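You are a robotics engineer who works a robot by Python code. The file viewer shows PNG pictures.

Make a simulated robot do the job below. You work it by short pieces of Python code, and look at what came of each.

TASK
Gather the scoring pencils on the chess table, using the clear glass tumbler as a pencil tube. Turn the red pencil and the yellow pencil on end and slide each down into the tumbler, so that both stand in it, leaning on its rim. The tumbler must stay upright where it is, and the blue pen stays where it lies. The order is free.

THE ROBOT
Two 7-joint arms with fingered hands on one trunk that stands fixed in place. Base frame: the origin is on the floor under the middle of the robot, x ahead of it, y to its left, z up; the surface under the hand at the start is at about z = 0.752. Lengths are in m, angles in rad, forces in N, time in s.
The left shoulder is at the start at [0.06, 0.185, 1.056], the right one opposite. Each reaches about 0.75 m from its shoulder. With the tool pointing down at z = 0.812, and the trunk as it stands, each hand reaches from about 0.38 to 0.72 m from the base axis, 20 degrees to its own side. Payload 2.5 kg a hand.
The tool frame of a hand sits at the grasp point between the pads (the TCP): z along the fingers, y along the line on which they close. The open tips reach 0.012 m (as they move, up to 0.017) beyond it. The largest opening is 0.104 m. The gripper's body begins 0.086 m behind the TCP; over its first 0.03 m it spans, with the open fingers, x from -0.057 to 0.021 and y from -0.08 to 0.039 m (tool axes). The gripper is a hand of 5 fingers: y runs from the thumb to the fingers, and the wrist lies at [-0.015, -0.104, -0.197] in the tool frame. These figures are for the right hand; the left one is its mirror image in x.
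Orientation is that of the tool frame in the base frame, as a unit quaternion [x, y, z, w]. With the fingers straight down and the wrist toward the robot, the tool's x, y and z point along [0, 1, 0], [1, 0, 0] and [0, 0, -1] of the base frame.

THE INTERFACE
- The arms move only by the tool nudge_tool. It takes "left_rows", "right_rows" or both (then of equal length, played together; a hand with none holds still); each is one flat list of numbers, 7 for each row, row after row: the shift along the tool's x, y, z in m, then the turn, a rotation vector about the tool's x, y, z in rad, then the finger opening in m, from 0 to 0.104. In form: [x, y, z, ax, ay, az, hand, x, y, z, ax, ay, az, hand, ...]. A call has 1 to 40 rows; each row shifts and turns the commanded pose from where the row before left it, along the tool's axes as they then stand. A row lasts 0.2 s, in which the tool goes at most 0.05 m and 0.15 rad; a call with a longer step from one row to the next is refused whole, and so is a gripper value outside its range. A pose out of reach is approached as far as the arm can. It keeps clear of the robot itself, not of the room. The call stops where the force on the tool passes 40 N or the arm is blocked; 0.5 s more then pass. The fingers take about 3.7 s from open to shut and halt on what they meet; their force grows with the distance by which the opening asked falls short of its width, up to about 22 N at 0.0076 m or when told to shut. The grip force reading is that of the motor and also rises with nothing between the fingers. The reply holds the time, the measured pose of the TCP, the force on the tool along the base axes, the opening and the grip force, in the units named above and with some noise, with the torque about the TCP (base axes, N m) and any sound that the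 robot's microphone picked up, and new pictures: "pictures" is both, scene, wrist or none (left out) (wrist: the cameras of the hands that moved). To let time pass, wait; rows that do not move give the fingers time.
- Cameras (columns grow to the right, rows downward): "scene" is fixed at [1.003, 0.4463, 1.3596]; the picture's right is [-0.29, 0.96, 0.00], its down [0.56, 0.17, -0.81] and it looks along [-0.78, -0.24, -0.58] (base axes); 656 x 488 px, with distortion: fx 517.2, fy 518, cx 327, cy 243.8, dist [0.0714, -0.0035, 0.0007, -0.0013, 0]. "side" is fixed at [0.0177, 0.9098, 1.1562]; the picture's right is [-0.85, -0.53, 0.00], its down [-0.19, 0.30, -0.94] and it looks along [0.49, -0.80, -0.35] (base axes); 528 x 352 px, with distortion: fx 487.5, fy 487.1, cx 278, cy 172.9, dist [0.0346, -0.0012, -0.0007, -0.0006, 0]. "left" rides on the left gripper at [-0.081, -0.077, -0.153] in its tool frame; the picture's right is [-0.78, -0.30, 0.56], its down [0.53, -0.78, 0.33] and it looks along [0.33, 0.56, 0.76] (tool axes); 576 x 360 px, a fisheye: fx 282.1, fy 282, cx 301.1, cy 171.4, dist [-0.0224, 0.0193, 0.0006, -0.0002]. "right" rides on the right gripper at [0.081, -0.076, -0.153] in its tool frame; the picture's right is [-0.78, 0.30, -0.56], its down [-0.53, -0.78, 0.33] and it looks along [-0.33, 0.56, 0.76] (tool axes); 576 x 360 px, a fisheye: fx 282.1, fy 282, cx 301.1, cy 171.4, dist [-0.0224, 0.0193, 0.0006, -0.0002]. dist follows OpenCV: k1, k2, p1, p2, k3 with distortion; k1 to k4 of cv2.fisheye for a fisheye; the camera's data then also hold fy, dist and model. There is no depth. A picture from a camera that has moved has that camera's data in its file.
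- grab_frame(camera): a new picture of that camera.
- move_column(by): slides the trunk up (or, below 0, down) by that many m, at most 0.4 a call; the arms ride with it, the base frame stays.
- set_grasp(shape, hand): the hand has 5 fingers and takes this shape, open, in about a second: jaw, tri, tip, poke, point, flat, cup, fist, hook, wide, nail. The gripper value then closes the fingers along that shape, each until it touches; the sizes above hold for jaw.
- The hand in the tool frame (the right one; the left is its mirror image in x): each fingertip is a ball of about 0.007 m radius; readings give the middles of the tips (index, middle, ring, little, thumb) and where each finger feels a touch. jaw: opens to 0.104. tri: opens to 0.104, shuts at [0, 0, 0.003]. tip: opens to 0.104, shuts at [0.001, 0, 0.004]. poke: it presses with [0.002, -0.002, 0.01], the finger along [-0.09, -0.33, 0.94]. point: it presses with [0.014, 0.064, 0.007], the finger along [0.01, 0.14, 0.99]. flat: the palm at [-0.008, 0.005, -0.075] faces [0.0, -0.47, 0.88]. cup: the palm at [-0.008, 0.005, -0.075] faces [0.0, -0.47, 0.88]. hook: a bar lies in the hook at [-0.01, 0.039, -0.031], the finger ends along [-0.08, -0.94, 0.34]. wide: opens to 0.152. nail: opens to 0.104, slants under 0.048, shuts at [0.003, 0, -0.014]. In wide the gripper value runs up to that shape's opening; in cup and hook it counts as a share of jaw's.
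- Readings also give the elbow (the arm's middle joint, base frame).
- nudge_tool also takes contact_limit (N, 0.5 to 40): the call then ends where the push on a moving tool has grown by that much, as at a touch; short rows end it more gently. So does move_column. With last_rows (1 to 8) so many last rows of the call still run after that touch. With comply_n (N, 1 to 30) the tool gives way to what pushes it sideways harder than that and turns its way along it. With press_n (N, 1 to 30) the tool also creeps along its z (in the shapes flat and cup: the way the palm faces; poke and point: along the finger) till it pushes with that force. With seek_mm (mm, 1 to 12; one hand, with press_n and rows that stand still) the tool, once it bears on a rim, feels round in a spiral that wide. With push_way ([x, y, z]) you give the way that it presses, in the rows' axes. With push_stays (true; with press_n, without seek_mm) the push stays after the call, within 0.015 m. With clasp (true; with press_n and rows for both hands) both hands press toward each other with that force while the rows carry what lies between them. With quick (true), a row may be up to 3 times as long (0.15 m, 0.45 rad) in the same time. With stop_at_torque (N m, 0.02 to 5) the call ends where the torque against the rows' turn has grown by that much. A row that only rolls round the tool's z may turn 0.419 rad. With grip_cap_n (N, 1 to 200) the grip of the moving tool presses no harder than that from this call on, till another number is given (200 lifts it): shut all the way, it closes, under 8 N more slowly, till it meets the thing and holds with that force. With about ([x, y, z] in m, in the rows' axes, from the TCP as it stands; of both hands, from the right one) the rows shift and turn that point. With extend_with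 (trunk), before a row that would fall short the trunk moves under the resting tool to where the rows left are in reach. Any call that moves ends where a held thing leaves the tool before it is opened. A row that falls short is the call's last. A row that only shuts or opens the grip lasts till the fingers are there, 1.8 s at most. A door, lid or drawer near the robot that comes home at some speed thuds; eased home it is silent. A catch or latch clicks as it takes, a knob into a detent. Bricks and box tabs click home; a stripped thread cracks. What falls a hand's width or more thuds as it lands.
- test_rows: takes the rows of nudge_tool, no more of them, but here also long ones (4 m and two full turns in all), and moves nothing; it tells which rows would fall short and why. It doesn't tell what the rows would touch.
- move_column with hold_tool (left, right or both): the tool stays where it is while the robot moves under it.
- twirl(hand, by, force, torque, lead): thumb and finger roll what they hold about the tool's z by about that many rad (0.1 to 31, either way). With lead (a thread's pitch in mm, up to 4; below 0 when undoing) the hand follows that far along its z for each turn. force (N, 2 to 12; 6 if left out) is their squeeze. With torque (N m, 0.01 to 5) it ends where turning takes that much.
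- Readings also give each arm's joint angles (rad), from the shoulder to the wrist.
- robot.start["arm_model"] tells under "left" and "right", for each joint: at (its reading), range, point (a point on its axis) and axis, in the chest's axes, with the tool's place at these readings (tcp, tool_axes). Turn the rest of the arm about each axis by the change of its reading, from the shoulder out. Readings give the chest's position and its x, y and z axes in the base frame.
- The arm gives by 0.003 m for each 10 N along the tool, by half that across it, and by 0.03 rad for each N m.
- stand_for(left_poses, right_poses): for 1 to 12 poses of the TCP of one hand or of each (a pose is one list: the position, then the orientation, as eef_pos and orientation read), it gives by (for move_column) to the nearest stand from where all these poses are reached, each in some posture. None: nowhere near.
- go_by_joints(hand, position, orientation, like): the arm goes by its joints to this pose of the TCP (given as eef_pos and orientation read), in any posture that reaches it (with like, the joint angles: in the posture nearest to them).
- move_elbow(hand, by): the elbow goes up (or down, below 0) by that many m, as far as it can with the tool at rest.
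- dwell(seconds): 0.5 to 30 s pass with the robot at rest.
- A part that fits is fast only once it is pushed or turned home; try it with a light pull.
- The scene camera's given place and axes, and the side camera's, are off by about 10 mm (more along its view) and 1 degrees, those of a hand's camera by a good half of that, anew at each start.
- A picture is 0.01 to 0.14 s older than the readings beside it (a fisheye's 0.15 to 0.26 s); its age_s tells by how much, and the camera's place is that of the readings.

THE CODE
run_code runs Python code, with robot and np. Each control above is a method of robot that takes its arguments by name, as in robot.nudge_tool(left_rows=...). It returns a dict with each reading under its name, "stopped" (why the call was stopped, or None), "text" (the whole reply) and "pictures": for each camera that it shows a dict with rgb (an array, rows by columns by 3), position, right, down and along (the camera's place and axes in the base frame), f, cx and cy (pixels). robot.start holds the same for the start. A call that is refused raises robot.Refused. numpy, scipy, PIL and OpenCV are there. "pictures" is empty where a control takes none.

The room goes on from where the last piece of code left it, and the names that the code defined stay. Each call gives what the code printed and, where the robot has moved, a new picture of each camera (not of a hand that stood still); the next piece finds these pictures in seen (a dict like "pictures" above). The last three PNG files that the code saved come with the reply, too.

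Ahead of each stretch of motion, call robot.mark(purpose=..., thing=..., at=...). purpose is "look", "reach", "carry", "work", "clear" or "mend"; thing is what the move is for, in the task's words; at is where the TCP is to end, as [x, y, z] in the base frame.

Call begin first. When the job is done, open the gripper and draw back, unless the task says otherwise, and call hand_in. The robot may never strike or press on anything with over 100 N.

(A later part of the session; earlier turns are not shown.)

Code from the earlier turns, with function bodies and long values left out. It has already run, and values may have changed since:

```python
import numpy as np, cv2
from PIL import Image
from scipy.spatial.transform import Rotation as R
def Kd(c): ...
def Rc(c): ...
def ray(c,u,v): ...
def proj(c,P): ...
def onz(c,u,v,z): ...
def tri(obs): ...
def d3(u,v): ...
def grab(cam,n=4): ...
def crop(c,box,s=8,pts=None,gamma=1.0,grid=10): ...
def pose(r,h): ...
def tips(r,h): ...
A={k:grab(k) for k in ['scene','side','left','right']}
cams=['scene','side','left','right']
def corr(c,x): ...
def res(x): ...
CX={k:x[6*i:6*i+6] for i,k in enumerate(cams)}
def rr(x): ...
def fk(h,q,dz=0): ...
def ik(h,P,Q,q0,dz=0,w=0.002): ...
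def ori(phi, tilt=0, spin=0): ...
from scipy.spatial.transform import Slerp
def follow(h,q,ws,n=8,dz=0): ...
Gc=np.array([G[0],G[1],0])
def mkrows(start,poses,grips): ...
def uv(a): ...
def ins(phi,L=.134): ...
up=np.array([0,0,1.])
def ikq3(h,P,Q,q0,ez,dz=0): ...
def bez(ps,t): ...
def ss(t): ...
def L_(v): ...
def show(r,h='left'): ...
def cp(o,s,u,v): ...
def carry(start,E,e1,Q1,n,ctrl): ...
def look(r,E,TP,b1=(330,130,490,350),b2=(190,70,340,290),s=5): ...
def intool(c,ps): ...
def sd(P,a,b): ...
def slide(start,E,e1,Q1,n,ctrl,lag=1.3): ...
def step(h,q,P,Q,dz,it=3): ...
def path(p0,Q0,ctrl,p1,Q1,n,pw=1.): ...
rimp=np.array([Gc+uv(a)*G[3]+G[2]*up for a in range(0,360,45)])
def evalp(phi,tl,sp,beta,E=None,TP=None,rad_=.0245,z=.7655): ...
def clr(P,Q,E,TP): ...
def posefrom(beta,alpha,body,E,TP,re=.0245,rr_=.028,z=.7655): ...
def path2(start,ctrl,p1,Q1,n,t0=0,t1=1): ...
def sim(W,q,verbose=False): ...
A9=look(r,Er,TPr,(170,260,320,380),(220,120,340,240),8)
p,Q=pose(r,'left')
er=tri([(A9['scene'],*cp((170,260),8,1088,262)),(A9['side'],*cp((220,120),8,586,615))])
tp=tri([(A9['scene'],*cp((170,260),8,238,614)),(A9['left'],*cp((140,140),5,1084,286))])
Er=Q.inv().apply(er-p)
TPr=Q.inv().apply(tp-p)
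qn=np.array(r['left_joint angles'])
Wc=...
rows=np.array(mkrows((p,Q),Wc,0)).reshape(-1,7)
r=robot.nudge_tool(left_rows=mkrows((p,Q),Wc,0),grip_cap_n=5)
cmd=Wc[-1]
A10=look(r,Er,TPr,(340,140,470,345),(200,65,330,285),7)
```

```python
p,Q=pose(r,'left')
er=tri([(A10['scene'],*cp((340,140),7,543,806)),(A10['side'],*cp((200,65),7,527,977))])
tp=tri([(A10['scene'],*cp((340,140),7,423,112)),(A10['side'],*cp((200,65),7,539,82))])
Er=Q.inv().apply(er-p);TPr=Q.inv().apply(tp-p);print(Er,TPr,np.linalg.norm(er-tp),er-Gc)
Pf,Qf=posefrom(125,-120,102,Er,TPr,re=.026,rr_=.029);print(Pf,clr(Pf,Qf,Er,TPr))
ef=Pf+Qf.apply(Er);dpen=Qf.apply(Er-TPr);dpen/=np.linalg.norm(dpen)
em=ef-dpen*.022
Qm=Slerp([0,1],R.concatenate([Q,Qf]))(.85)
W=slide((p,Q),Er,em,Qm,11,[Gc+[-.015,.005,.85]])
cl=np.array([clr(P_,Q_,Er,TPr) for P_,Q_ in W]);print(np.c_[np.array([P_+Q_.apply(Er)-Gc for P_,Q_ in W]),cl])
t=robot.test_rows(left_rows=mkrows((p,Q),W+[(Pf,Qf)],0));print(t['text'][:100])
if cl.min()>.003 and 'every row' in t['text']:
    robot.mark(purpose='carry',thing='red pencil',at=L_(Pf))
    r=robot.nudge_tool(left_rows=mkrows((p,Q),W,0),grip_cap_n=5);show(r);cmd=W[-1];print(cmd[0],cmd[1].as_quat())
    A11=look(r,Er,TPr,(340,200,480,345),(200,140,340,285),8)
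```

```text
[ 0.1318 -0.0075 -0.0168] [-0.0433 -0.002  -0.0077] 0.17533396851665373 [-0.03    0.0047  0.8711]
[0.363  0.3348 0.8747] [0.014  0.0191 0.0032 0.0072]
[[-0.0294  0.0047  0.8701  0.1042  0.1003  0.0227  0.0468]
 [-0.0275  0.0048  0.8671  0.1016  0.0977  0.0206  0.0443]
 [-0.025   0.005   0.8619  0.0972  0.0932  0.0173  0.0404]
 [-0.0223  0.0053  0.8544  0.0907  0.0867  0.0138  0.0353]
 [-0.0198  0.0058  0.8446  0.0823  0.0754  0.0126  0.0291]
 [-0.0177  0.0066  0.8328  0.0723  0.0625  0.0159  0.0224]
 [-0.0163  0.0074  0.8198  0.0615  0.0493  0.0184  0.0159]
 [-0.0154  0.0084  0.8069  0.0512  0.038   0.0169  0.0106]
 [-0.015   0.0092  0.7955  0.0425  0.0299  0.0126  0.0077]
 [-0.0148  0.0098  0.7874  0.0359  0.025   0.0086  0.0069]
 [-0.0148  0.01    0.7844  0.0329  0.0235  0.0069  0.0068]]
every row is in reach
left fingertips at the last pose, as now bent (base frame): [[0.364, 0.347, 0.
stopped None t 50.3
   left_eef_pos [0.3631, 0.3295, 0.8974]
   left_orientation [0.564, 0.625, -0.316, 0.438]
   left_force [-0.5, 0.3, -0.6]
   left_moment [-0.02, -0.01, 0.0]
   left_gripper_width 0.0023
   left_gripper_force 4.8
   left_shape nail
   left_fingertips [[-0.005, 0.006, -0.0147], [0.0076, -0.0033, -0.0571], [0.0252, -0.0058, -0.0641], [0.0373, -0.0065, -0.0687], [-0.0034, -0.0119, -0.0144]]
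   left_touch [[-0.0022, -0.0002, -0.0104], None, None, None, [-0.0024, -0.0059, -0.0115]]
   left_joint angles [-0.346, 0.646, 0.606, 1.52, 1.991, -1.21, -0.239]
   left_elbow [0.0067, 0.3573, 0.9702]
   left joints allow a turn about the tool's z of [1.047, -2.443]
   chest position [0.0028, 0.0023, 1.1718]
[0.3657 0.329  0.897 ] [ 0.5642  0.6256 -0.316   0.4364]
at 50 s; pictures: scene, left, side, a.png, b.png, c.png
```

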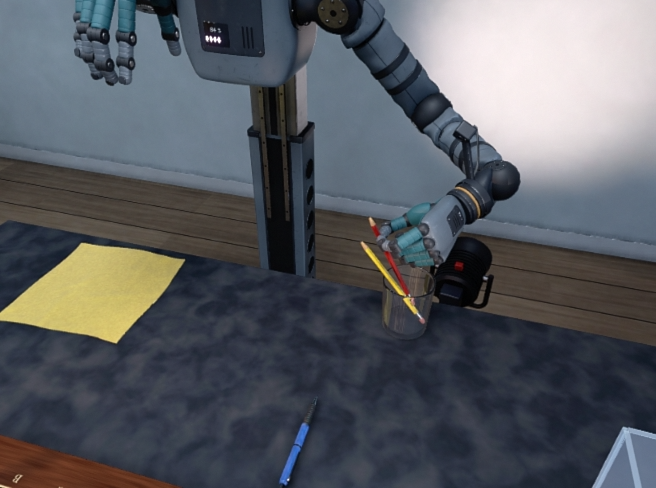

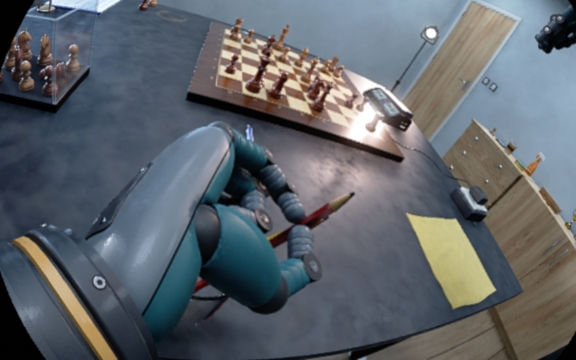

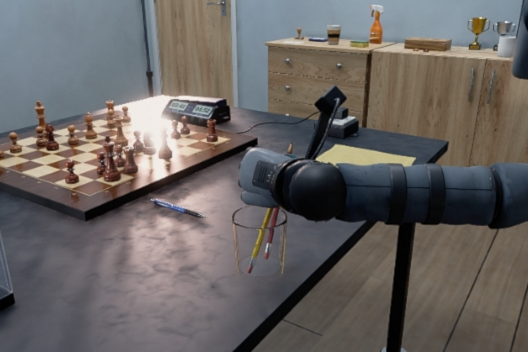

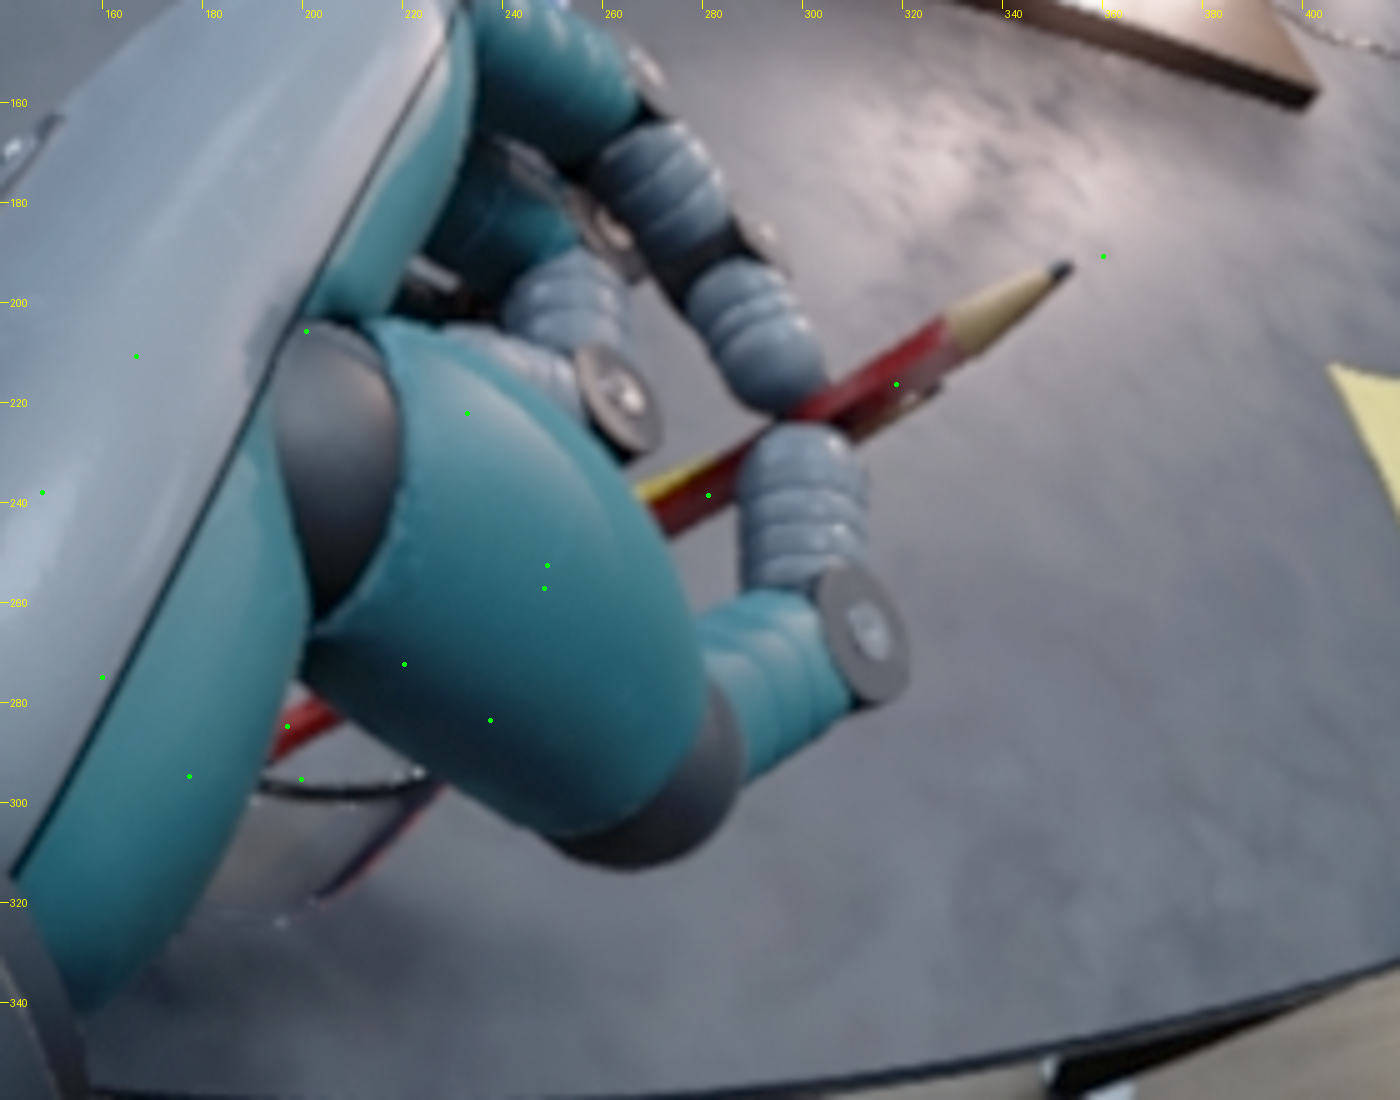

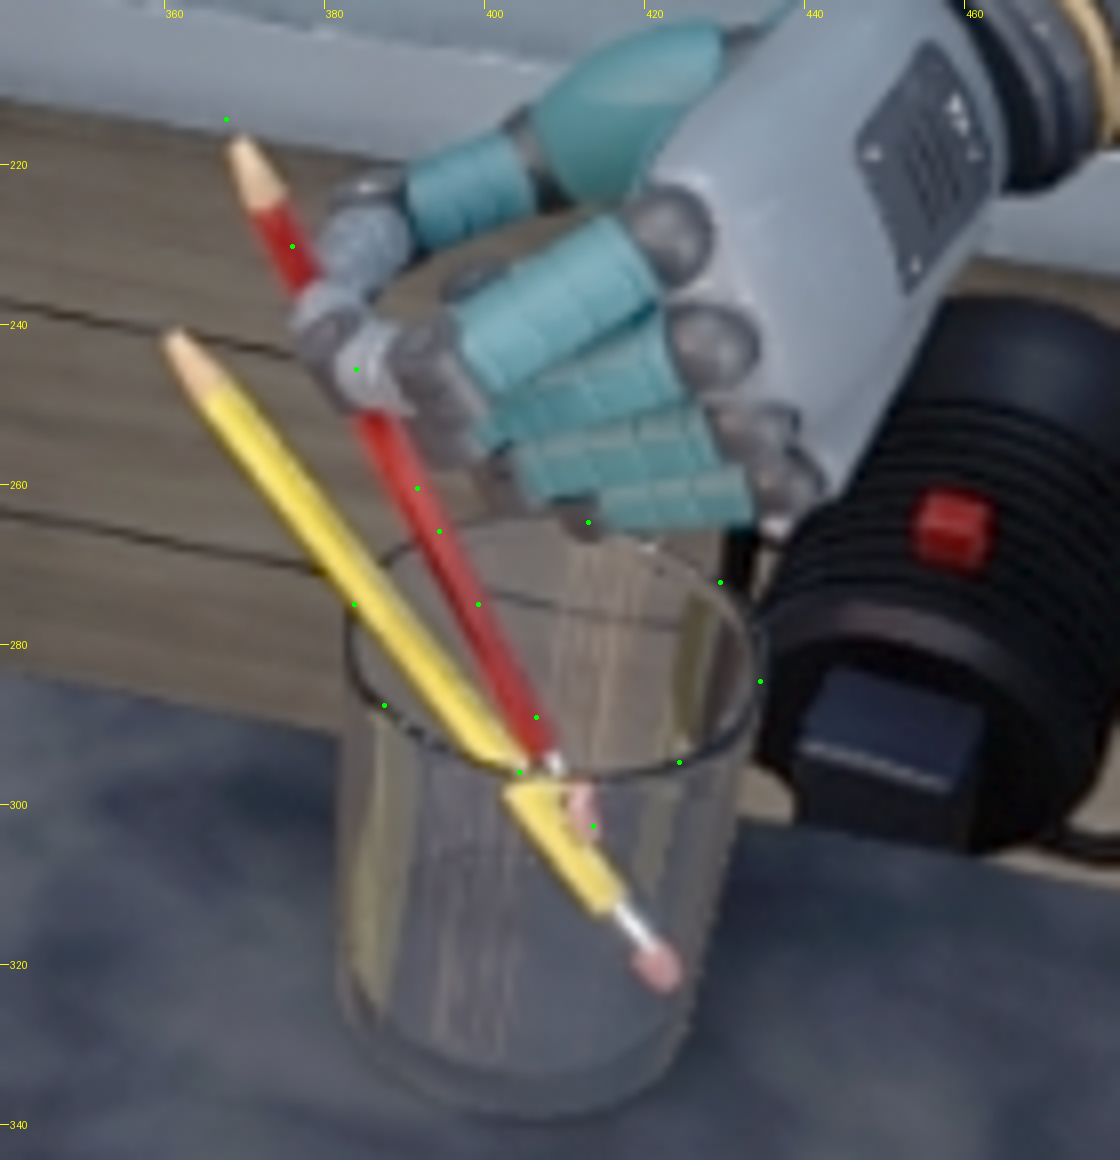

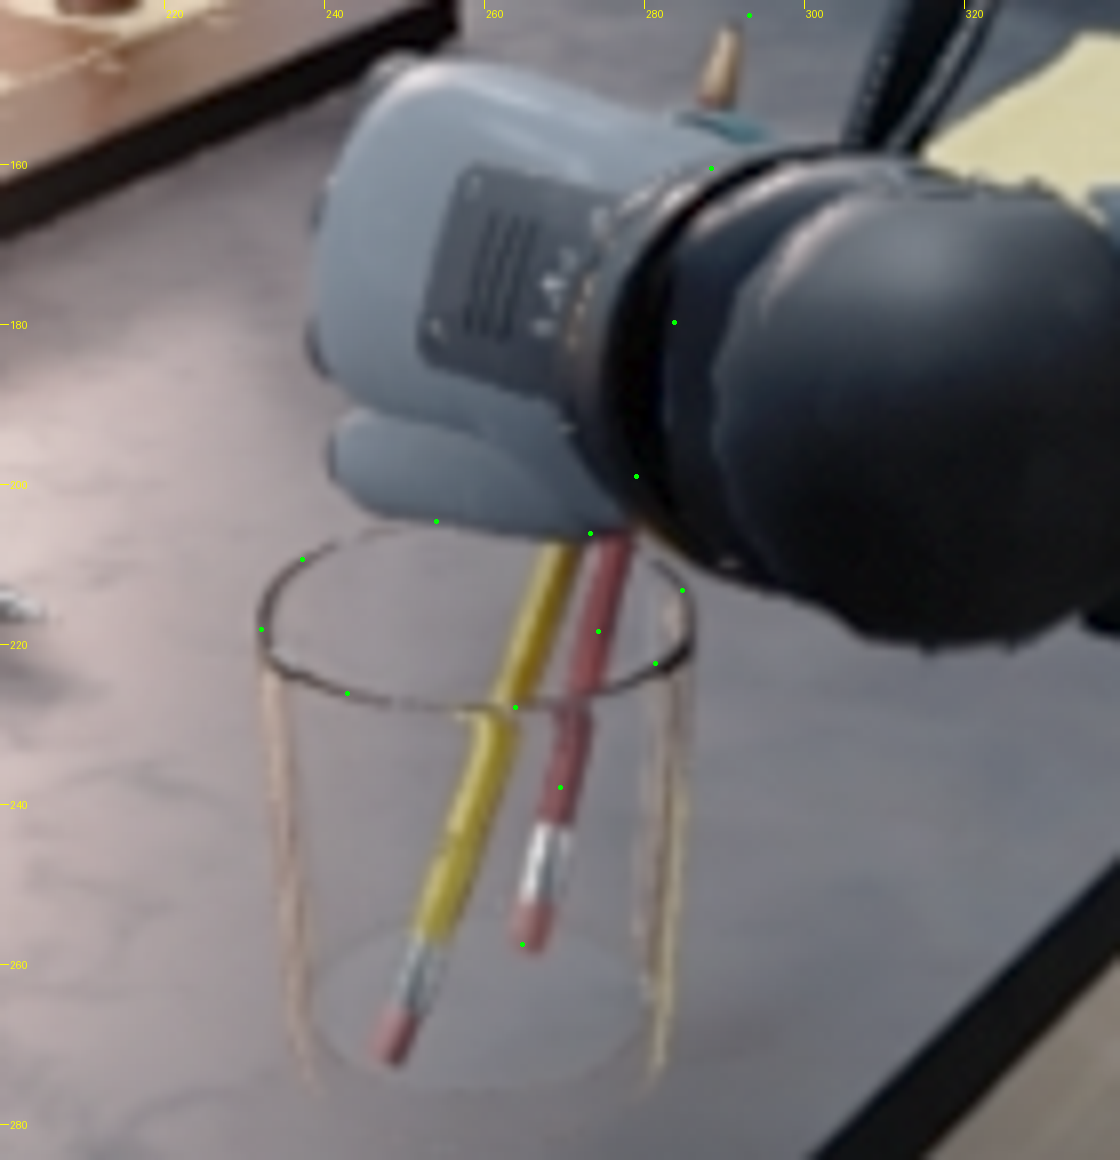

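```python
p,Q=pose(r,'left')
Er=Er+[0,-.001,.0005]
Pf,Qf=posefrom(121,-116,102,Er,TPr,re=.026,rr_=.029,z=.765);print(Pf,clr(Pf,Qf,Er,TPr))
W=slide((p,Q),Er,Pf+Qf.apply(Er),Qf,6,[],1.0)
r=robot.nudge_tool(left_rows=mkrows((p,Q),W,0),grip_cap_n=5);show(r);cmd=W[-1]
p,Q=pose(r,'left');print(p+Q.apply(Er)-Gc)
if r['stopped'] is None and np.linalg.norm(p-Pf)<.004:
    robot.mark(purpose='clear',thing='red pencil',at=L_(Pf+[-.01,.05,.16]))
    r=robot.nudge_tool(left_rows=[0,0,0,0,0,0,.02]);show(r)
A12=look(r,Er,TPr,(340,200,480,345),(200,140,340,285),8)
```

```text
[0.3651 0.3343 0.8731] [0.0146 0.0181 0.003  0.0055]
stopped None t 52.0
   left_eef_pos [0.366, 0.335, 0.8724]
   left_orientation [0.585, 0.628, -0.299, 0.416]
   left_force [-0.1, 0.2, -0.5]
   left_moment [0.0, 0.04, -0.01]
   left_gripper_width 0.0023
   left_gripper_force 5.7
   left_shape nail
   left_fingertips [[-0.005, 0.006, -0.0147], [0.0076, -0.0033, -0.0571], [0.0252, -0.0058, -0.0641], [0.0373, -0.0065, -0.0687], [-0.0034, -0.0119, -0.0144]]
   left_touch [[-0.0017, -0.0001, -0.0105], None, None, None, [-0.003, -0.0057, -0.0116]]
   left_joint angles [-0.304, 0.651, 0.567, 1.442, 1.957, -1.223, -0.337]
   left_elbow [0.0156, 0.3576, 0.969]
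   left joints allow a turn about the tool's z of [1.047, -2.793]
   chest position [0.0028, 0.0023, 1.1718]
[-0.0133  0.0227  0.7641]
stopped None t 53.5
   left_eef_pos [0.366, 0.3351, 0.8724]
   left_orientation [0.585, 0.628, -0.298, 0.417]
   left_force [0.5, -0.1, -0.4]
   left_mean force [-0.05, 0.09, -0.01]
   left_moment [0.01, -0.01, 0.0]
   left_gripper_width 0.0196
   left_gripper_force 0.0
   left_shape nail
   left_fingertips [[-0.0024, 0.0174, -0.013], [0.0086, -0.0035, -0.0479], [0.0248, -0.0069, -0.0573], [0.0371, -0.0069, -0.0621], [-0.0029, -0.0184, -0.0144]]
   left_joint angles [-0.304, 0.651, 0.565, 1.442, 1.957, -1.223, -0.337]
   left_elbow [0.0156, 0.3576, 0.969]
   left joints allow a turn about the tool's z of [1.047, -2.793]
   chest position [0.0028, 0.0023, 1.1718]
at 53 s; pictures: scene, left, side, a.png, b.png, c.png
```

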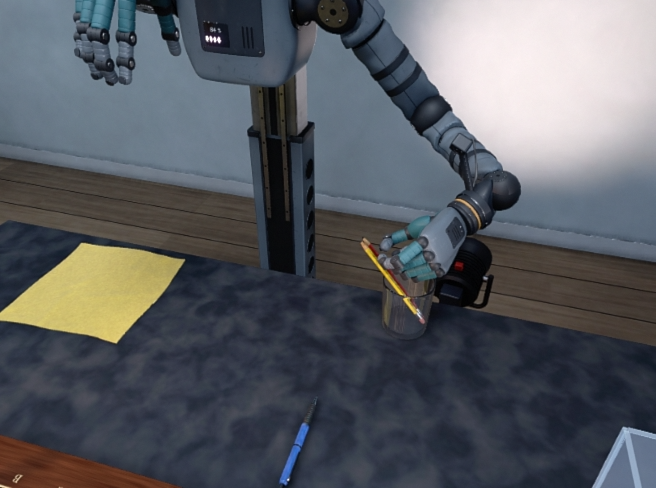

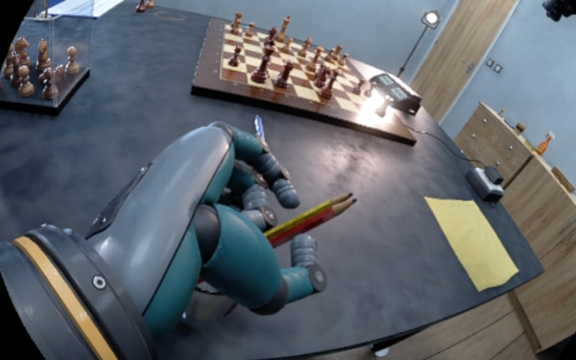

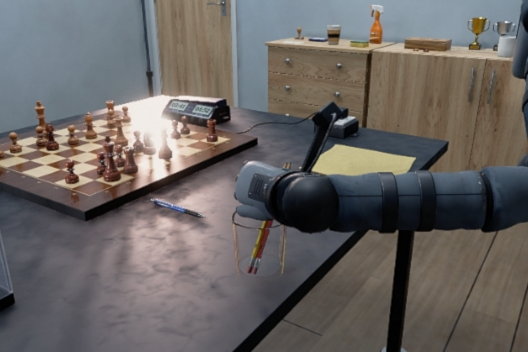

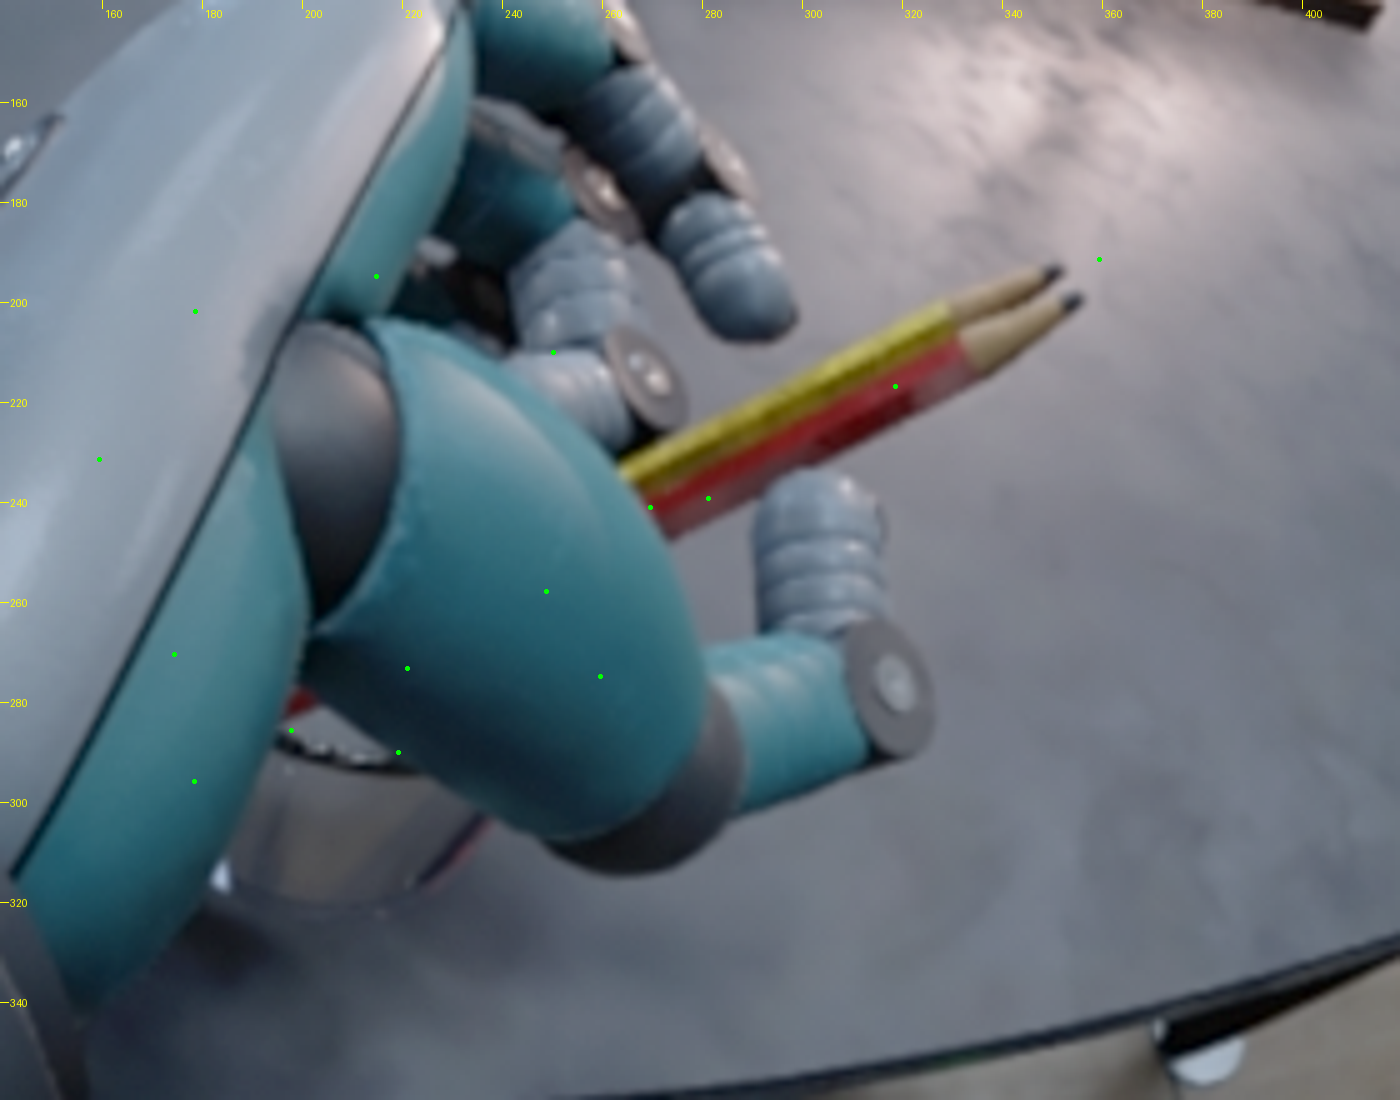

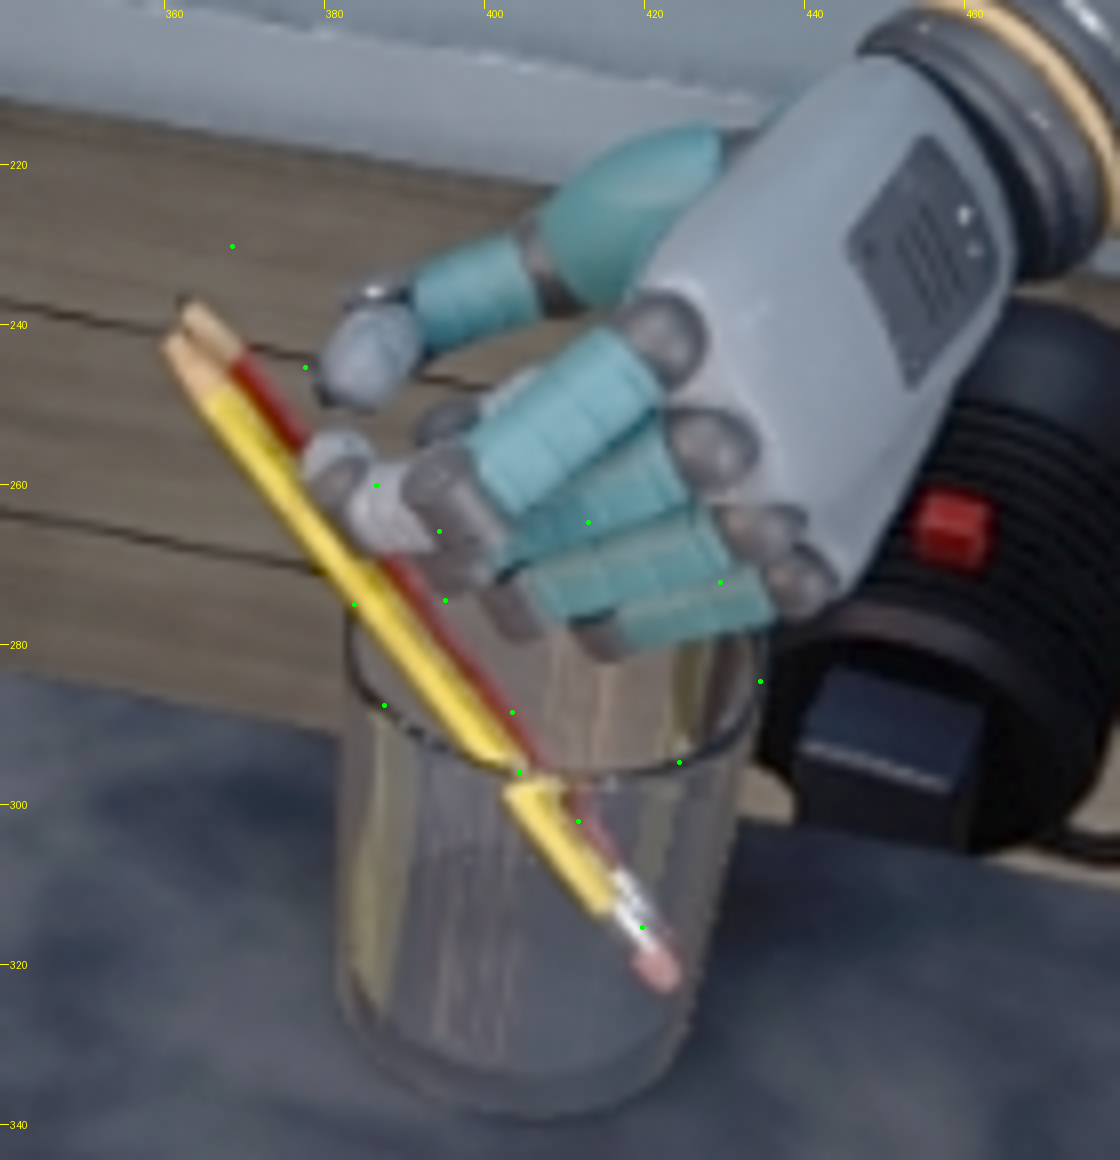

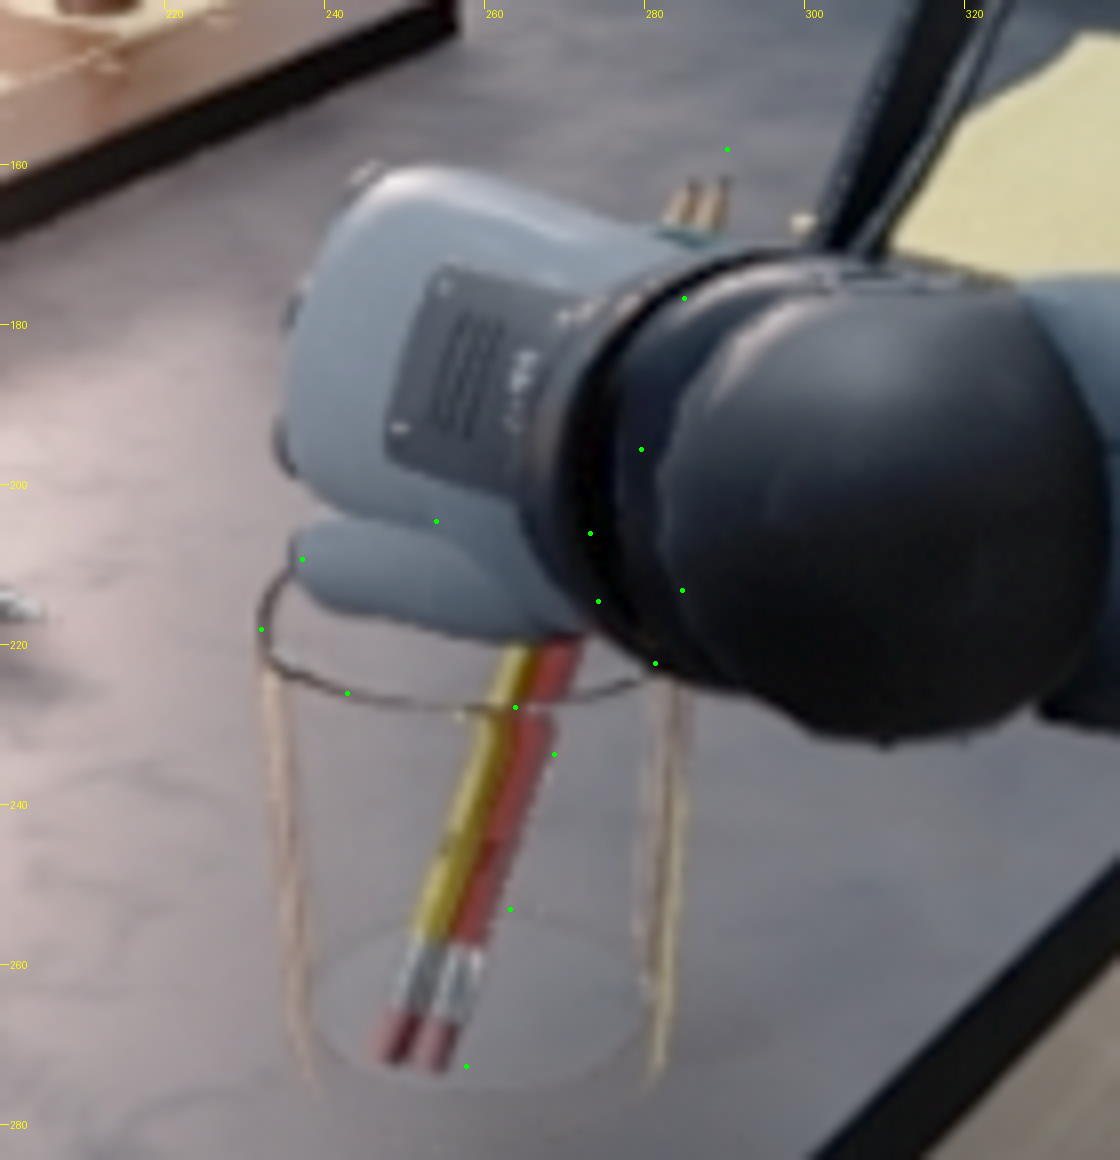

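```python
p,Q=pose(r,'left');endp=p+[0,.05,.18];n=14;ts=np.linspace(0,1,n+1)[1:]
W=[(bez([p,p+[0,.02,.08],endp],.6*ss(t)+.4*t),Q) for t in ts]
gs=[.02+(.09-.02)*max(0,(t-.2)/.8) for t in ts]
t=robot.test_rows(left_rows=mkrows((p,Q),W,gs));print(t['text'][:100])
robot.mark(purpose='clear',thing='red pencil',at=L_(endp))
if 'every row' in t['text']:
    r=robot.nudge_tool(left_rows=mkrows((p,Q),W,gs));show(r)
A13={k:corr(grab(k),CX[k]) for k in cams}
crop(A13['scene'],(340,220,480,350),8,proj(A13['scene'],rimp),0.7,20).save('b.png')
crop(A13['side'],(200,150,340,290),8,proj(A13['side'],rimp),0.7,20).save('c.png')
d1=np.abs(A13['scene']['rgb'].astype(int)-A['scene']['rgb']).max(2);d2=np.abs(A13['side']['rgb'].astype(int)-A['side']['rgb']).max(2)
im=np.zeros((488,656+528),np.uint8);im[:,:656]=np.clip(d1*3,0,255);im[:352,656:]=np.clip(d2*3,0,255);Image.fromarray(im).save('a.png')
```

```text
every row is in reach
left fingertips at the last pose, as now bent (base frame): [[0.38, 0.395, 1.0
stopped None t 56.7
   left_eef_pos [0.3659, 0.3827, 1.0534]
   left_orientation [0.585, 0.628, -0.299, 0.417]
   left_force [0.4, -0.2, 0.1]
   left_moment [-0.02, -0.04, 0.0]
   left_gripper_width 0.0899
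   left_gripper_force 0.0
   left_shape nail
   left_fingertips [[0.0001, 0.0522, 0.0041], [0.0093, -0.0042, -0.0467], [0.0255, -0.0073, -0.0547], [0.0361, -0.0081, -0.0627], [-0.0001, -0.0531, 0.0029]]
   left_joint angles [-0.36, 0.965, 0.892, 1.58, 2.082, -1.356, 0.094]
   left_elbow [0.0214, 0.4159, 1.0352]
   left joints allow a turn about the tool's z of [1.222, -2.443]
   chest position [0.0029, 0.0027, 1.172]
at 57 s; pictures: scene, left, side, b.png, c.png, a.png
```

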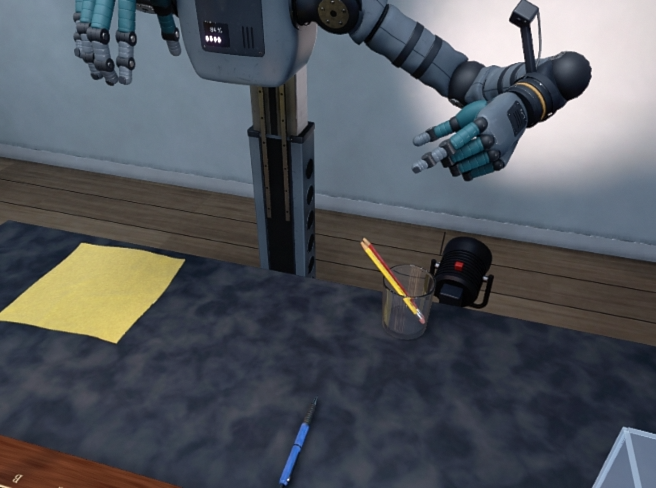

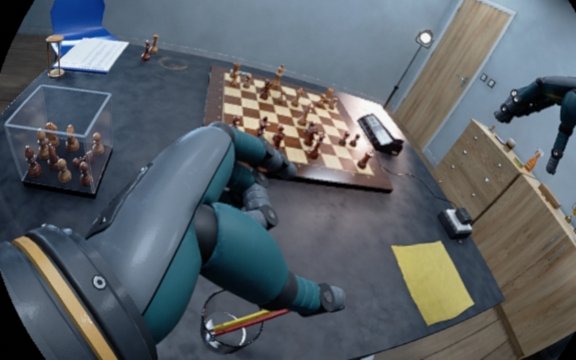

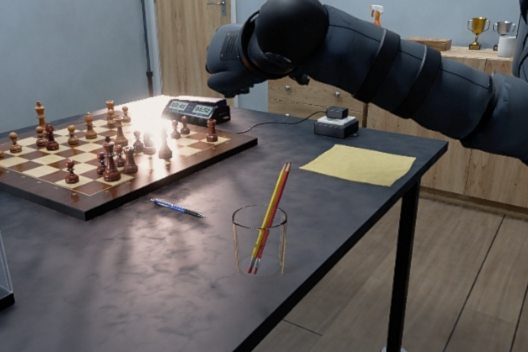

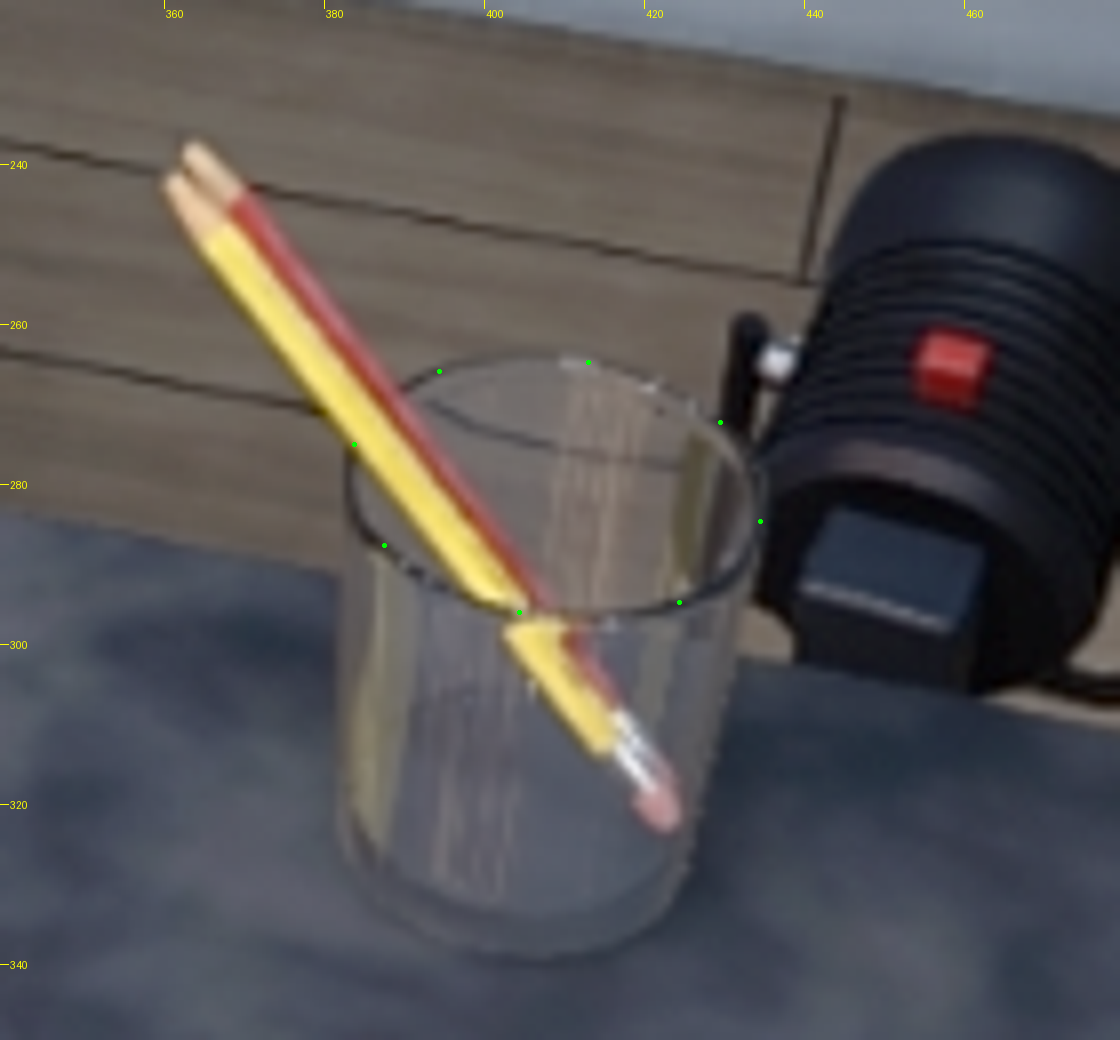

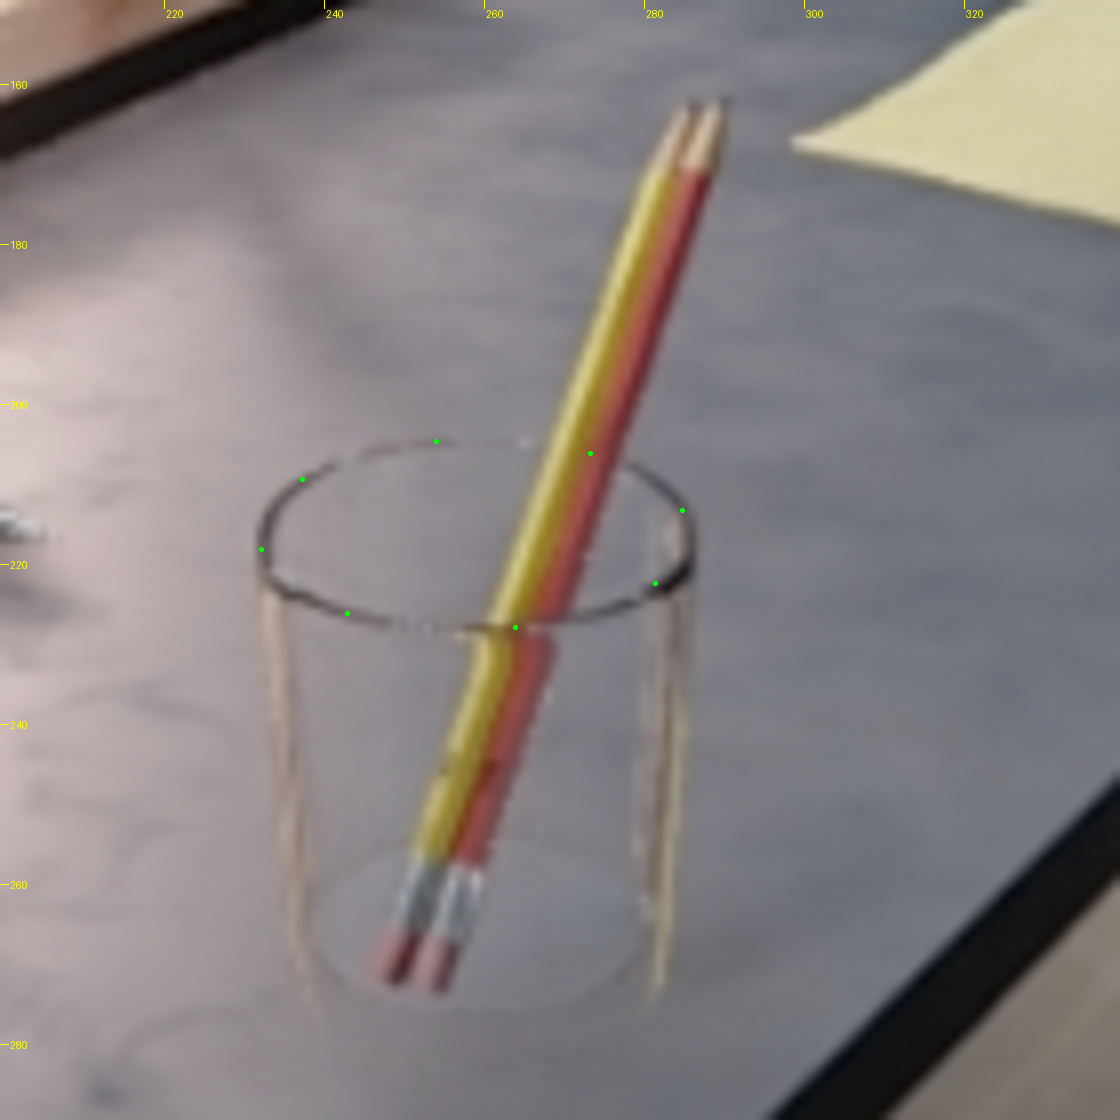

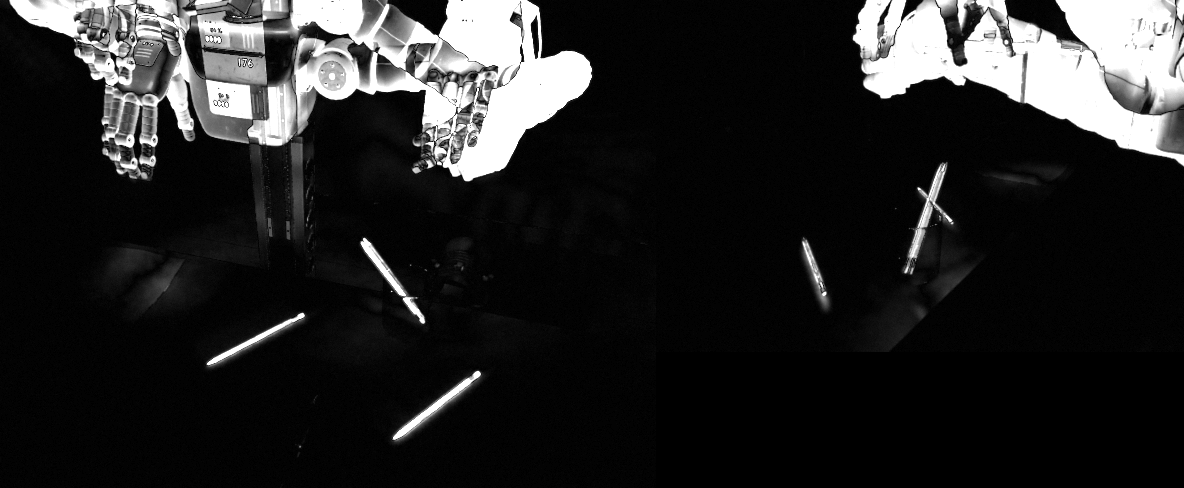

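Request:
hand_in()

```text
Handed in.
```

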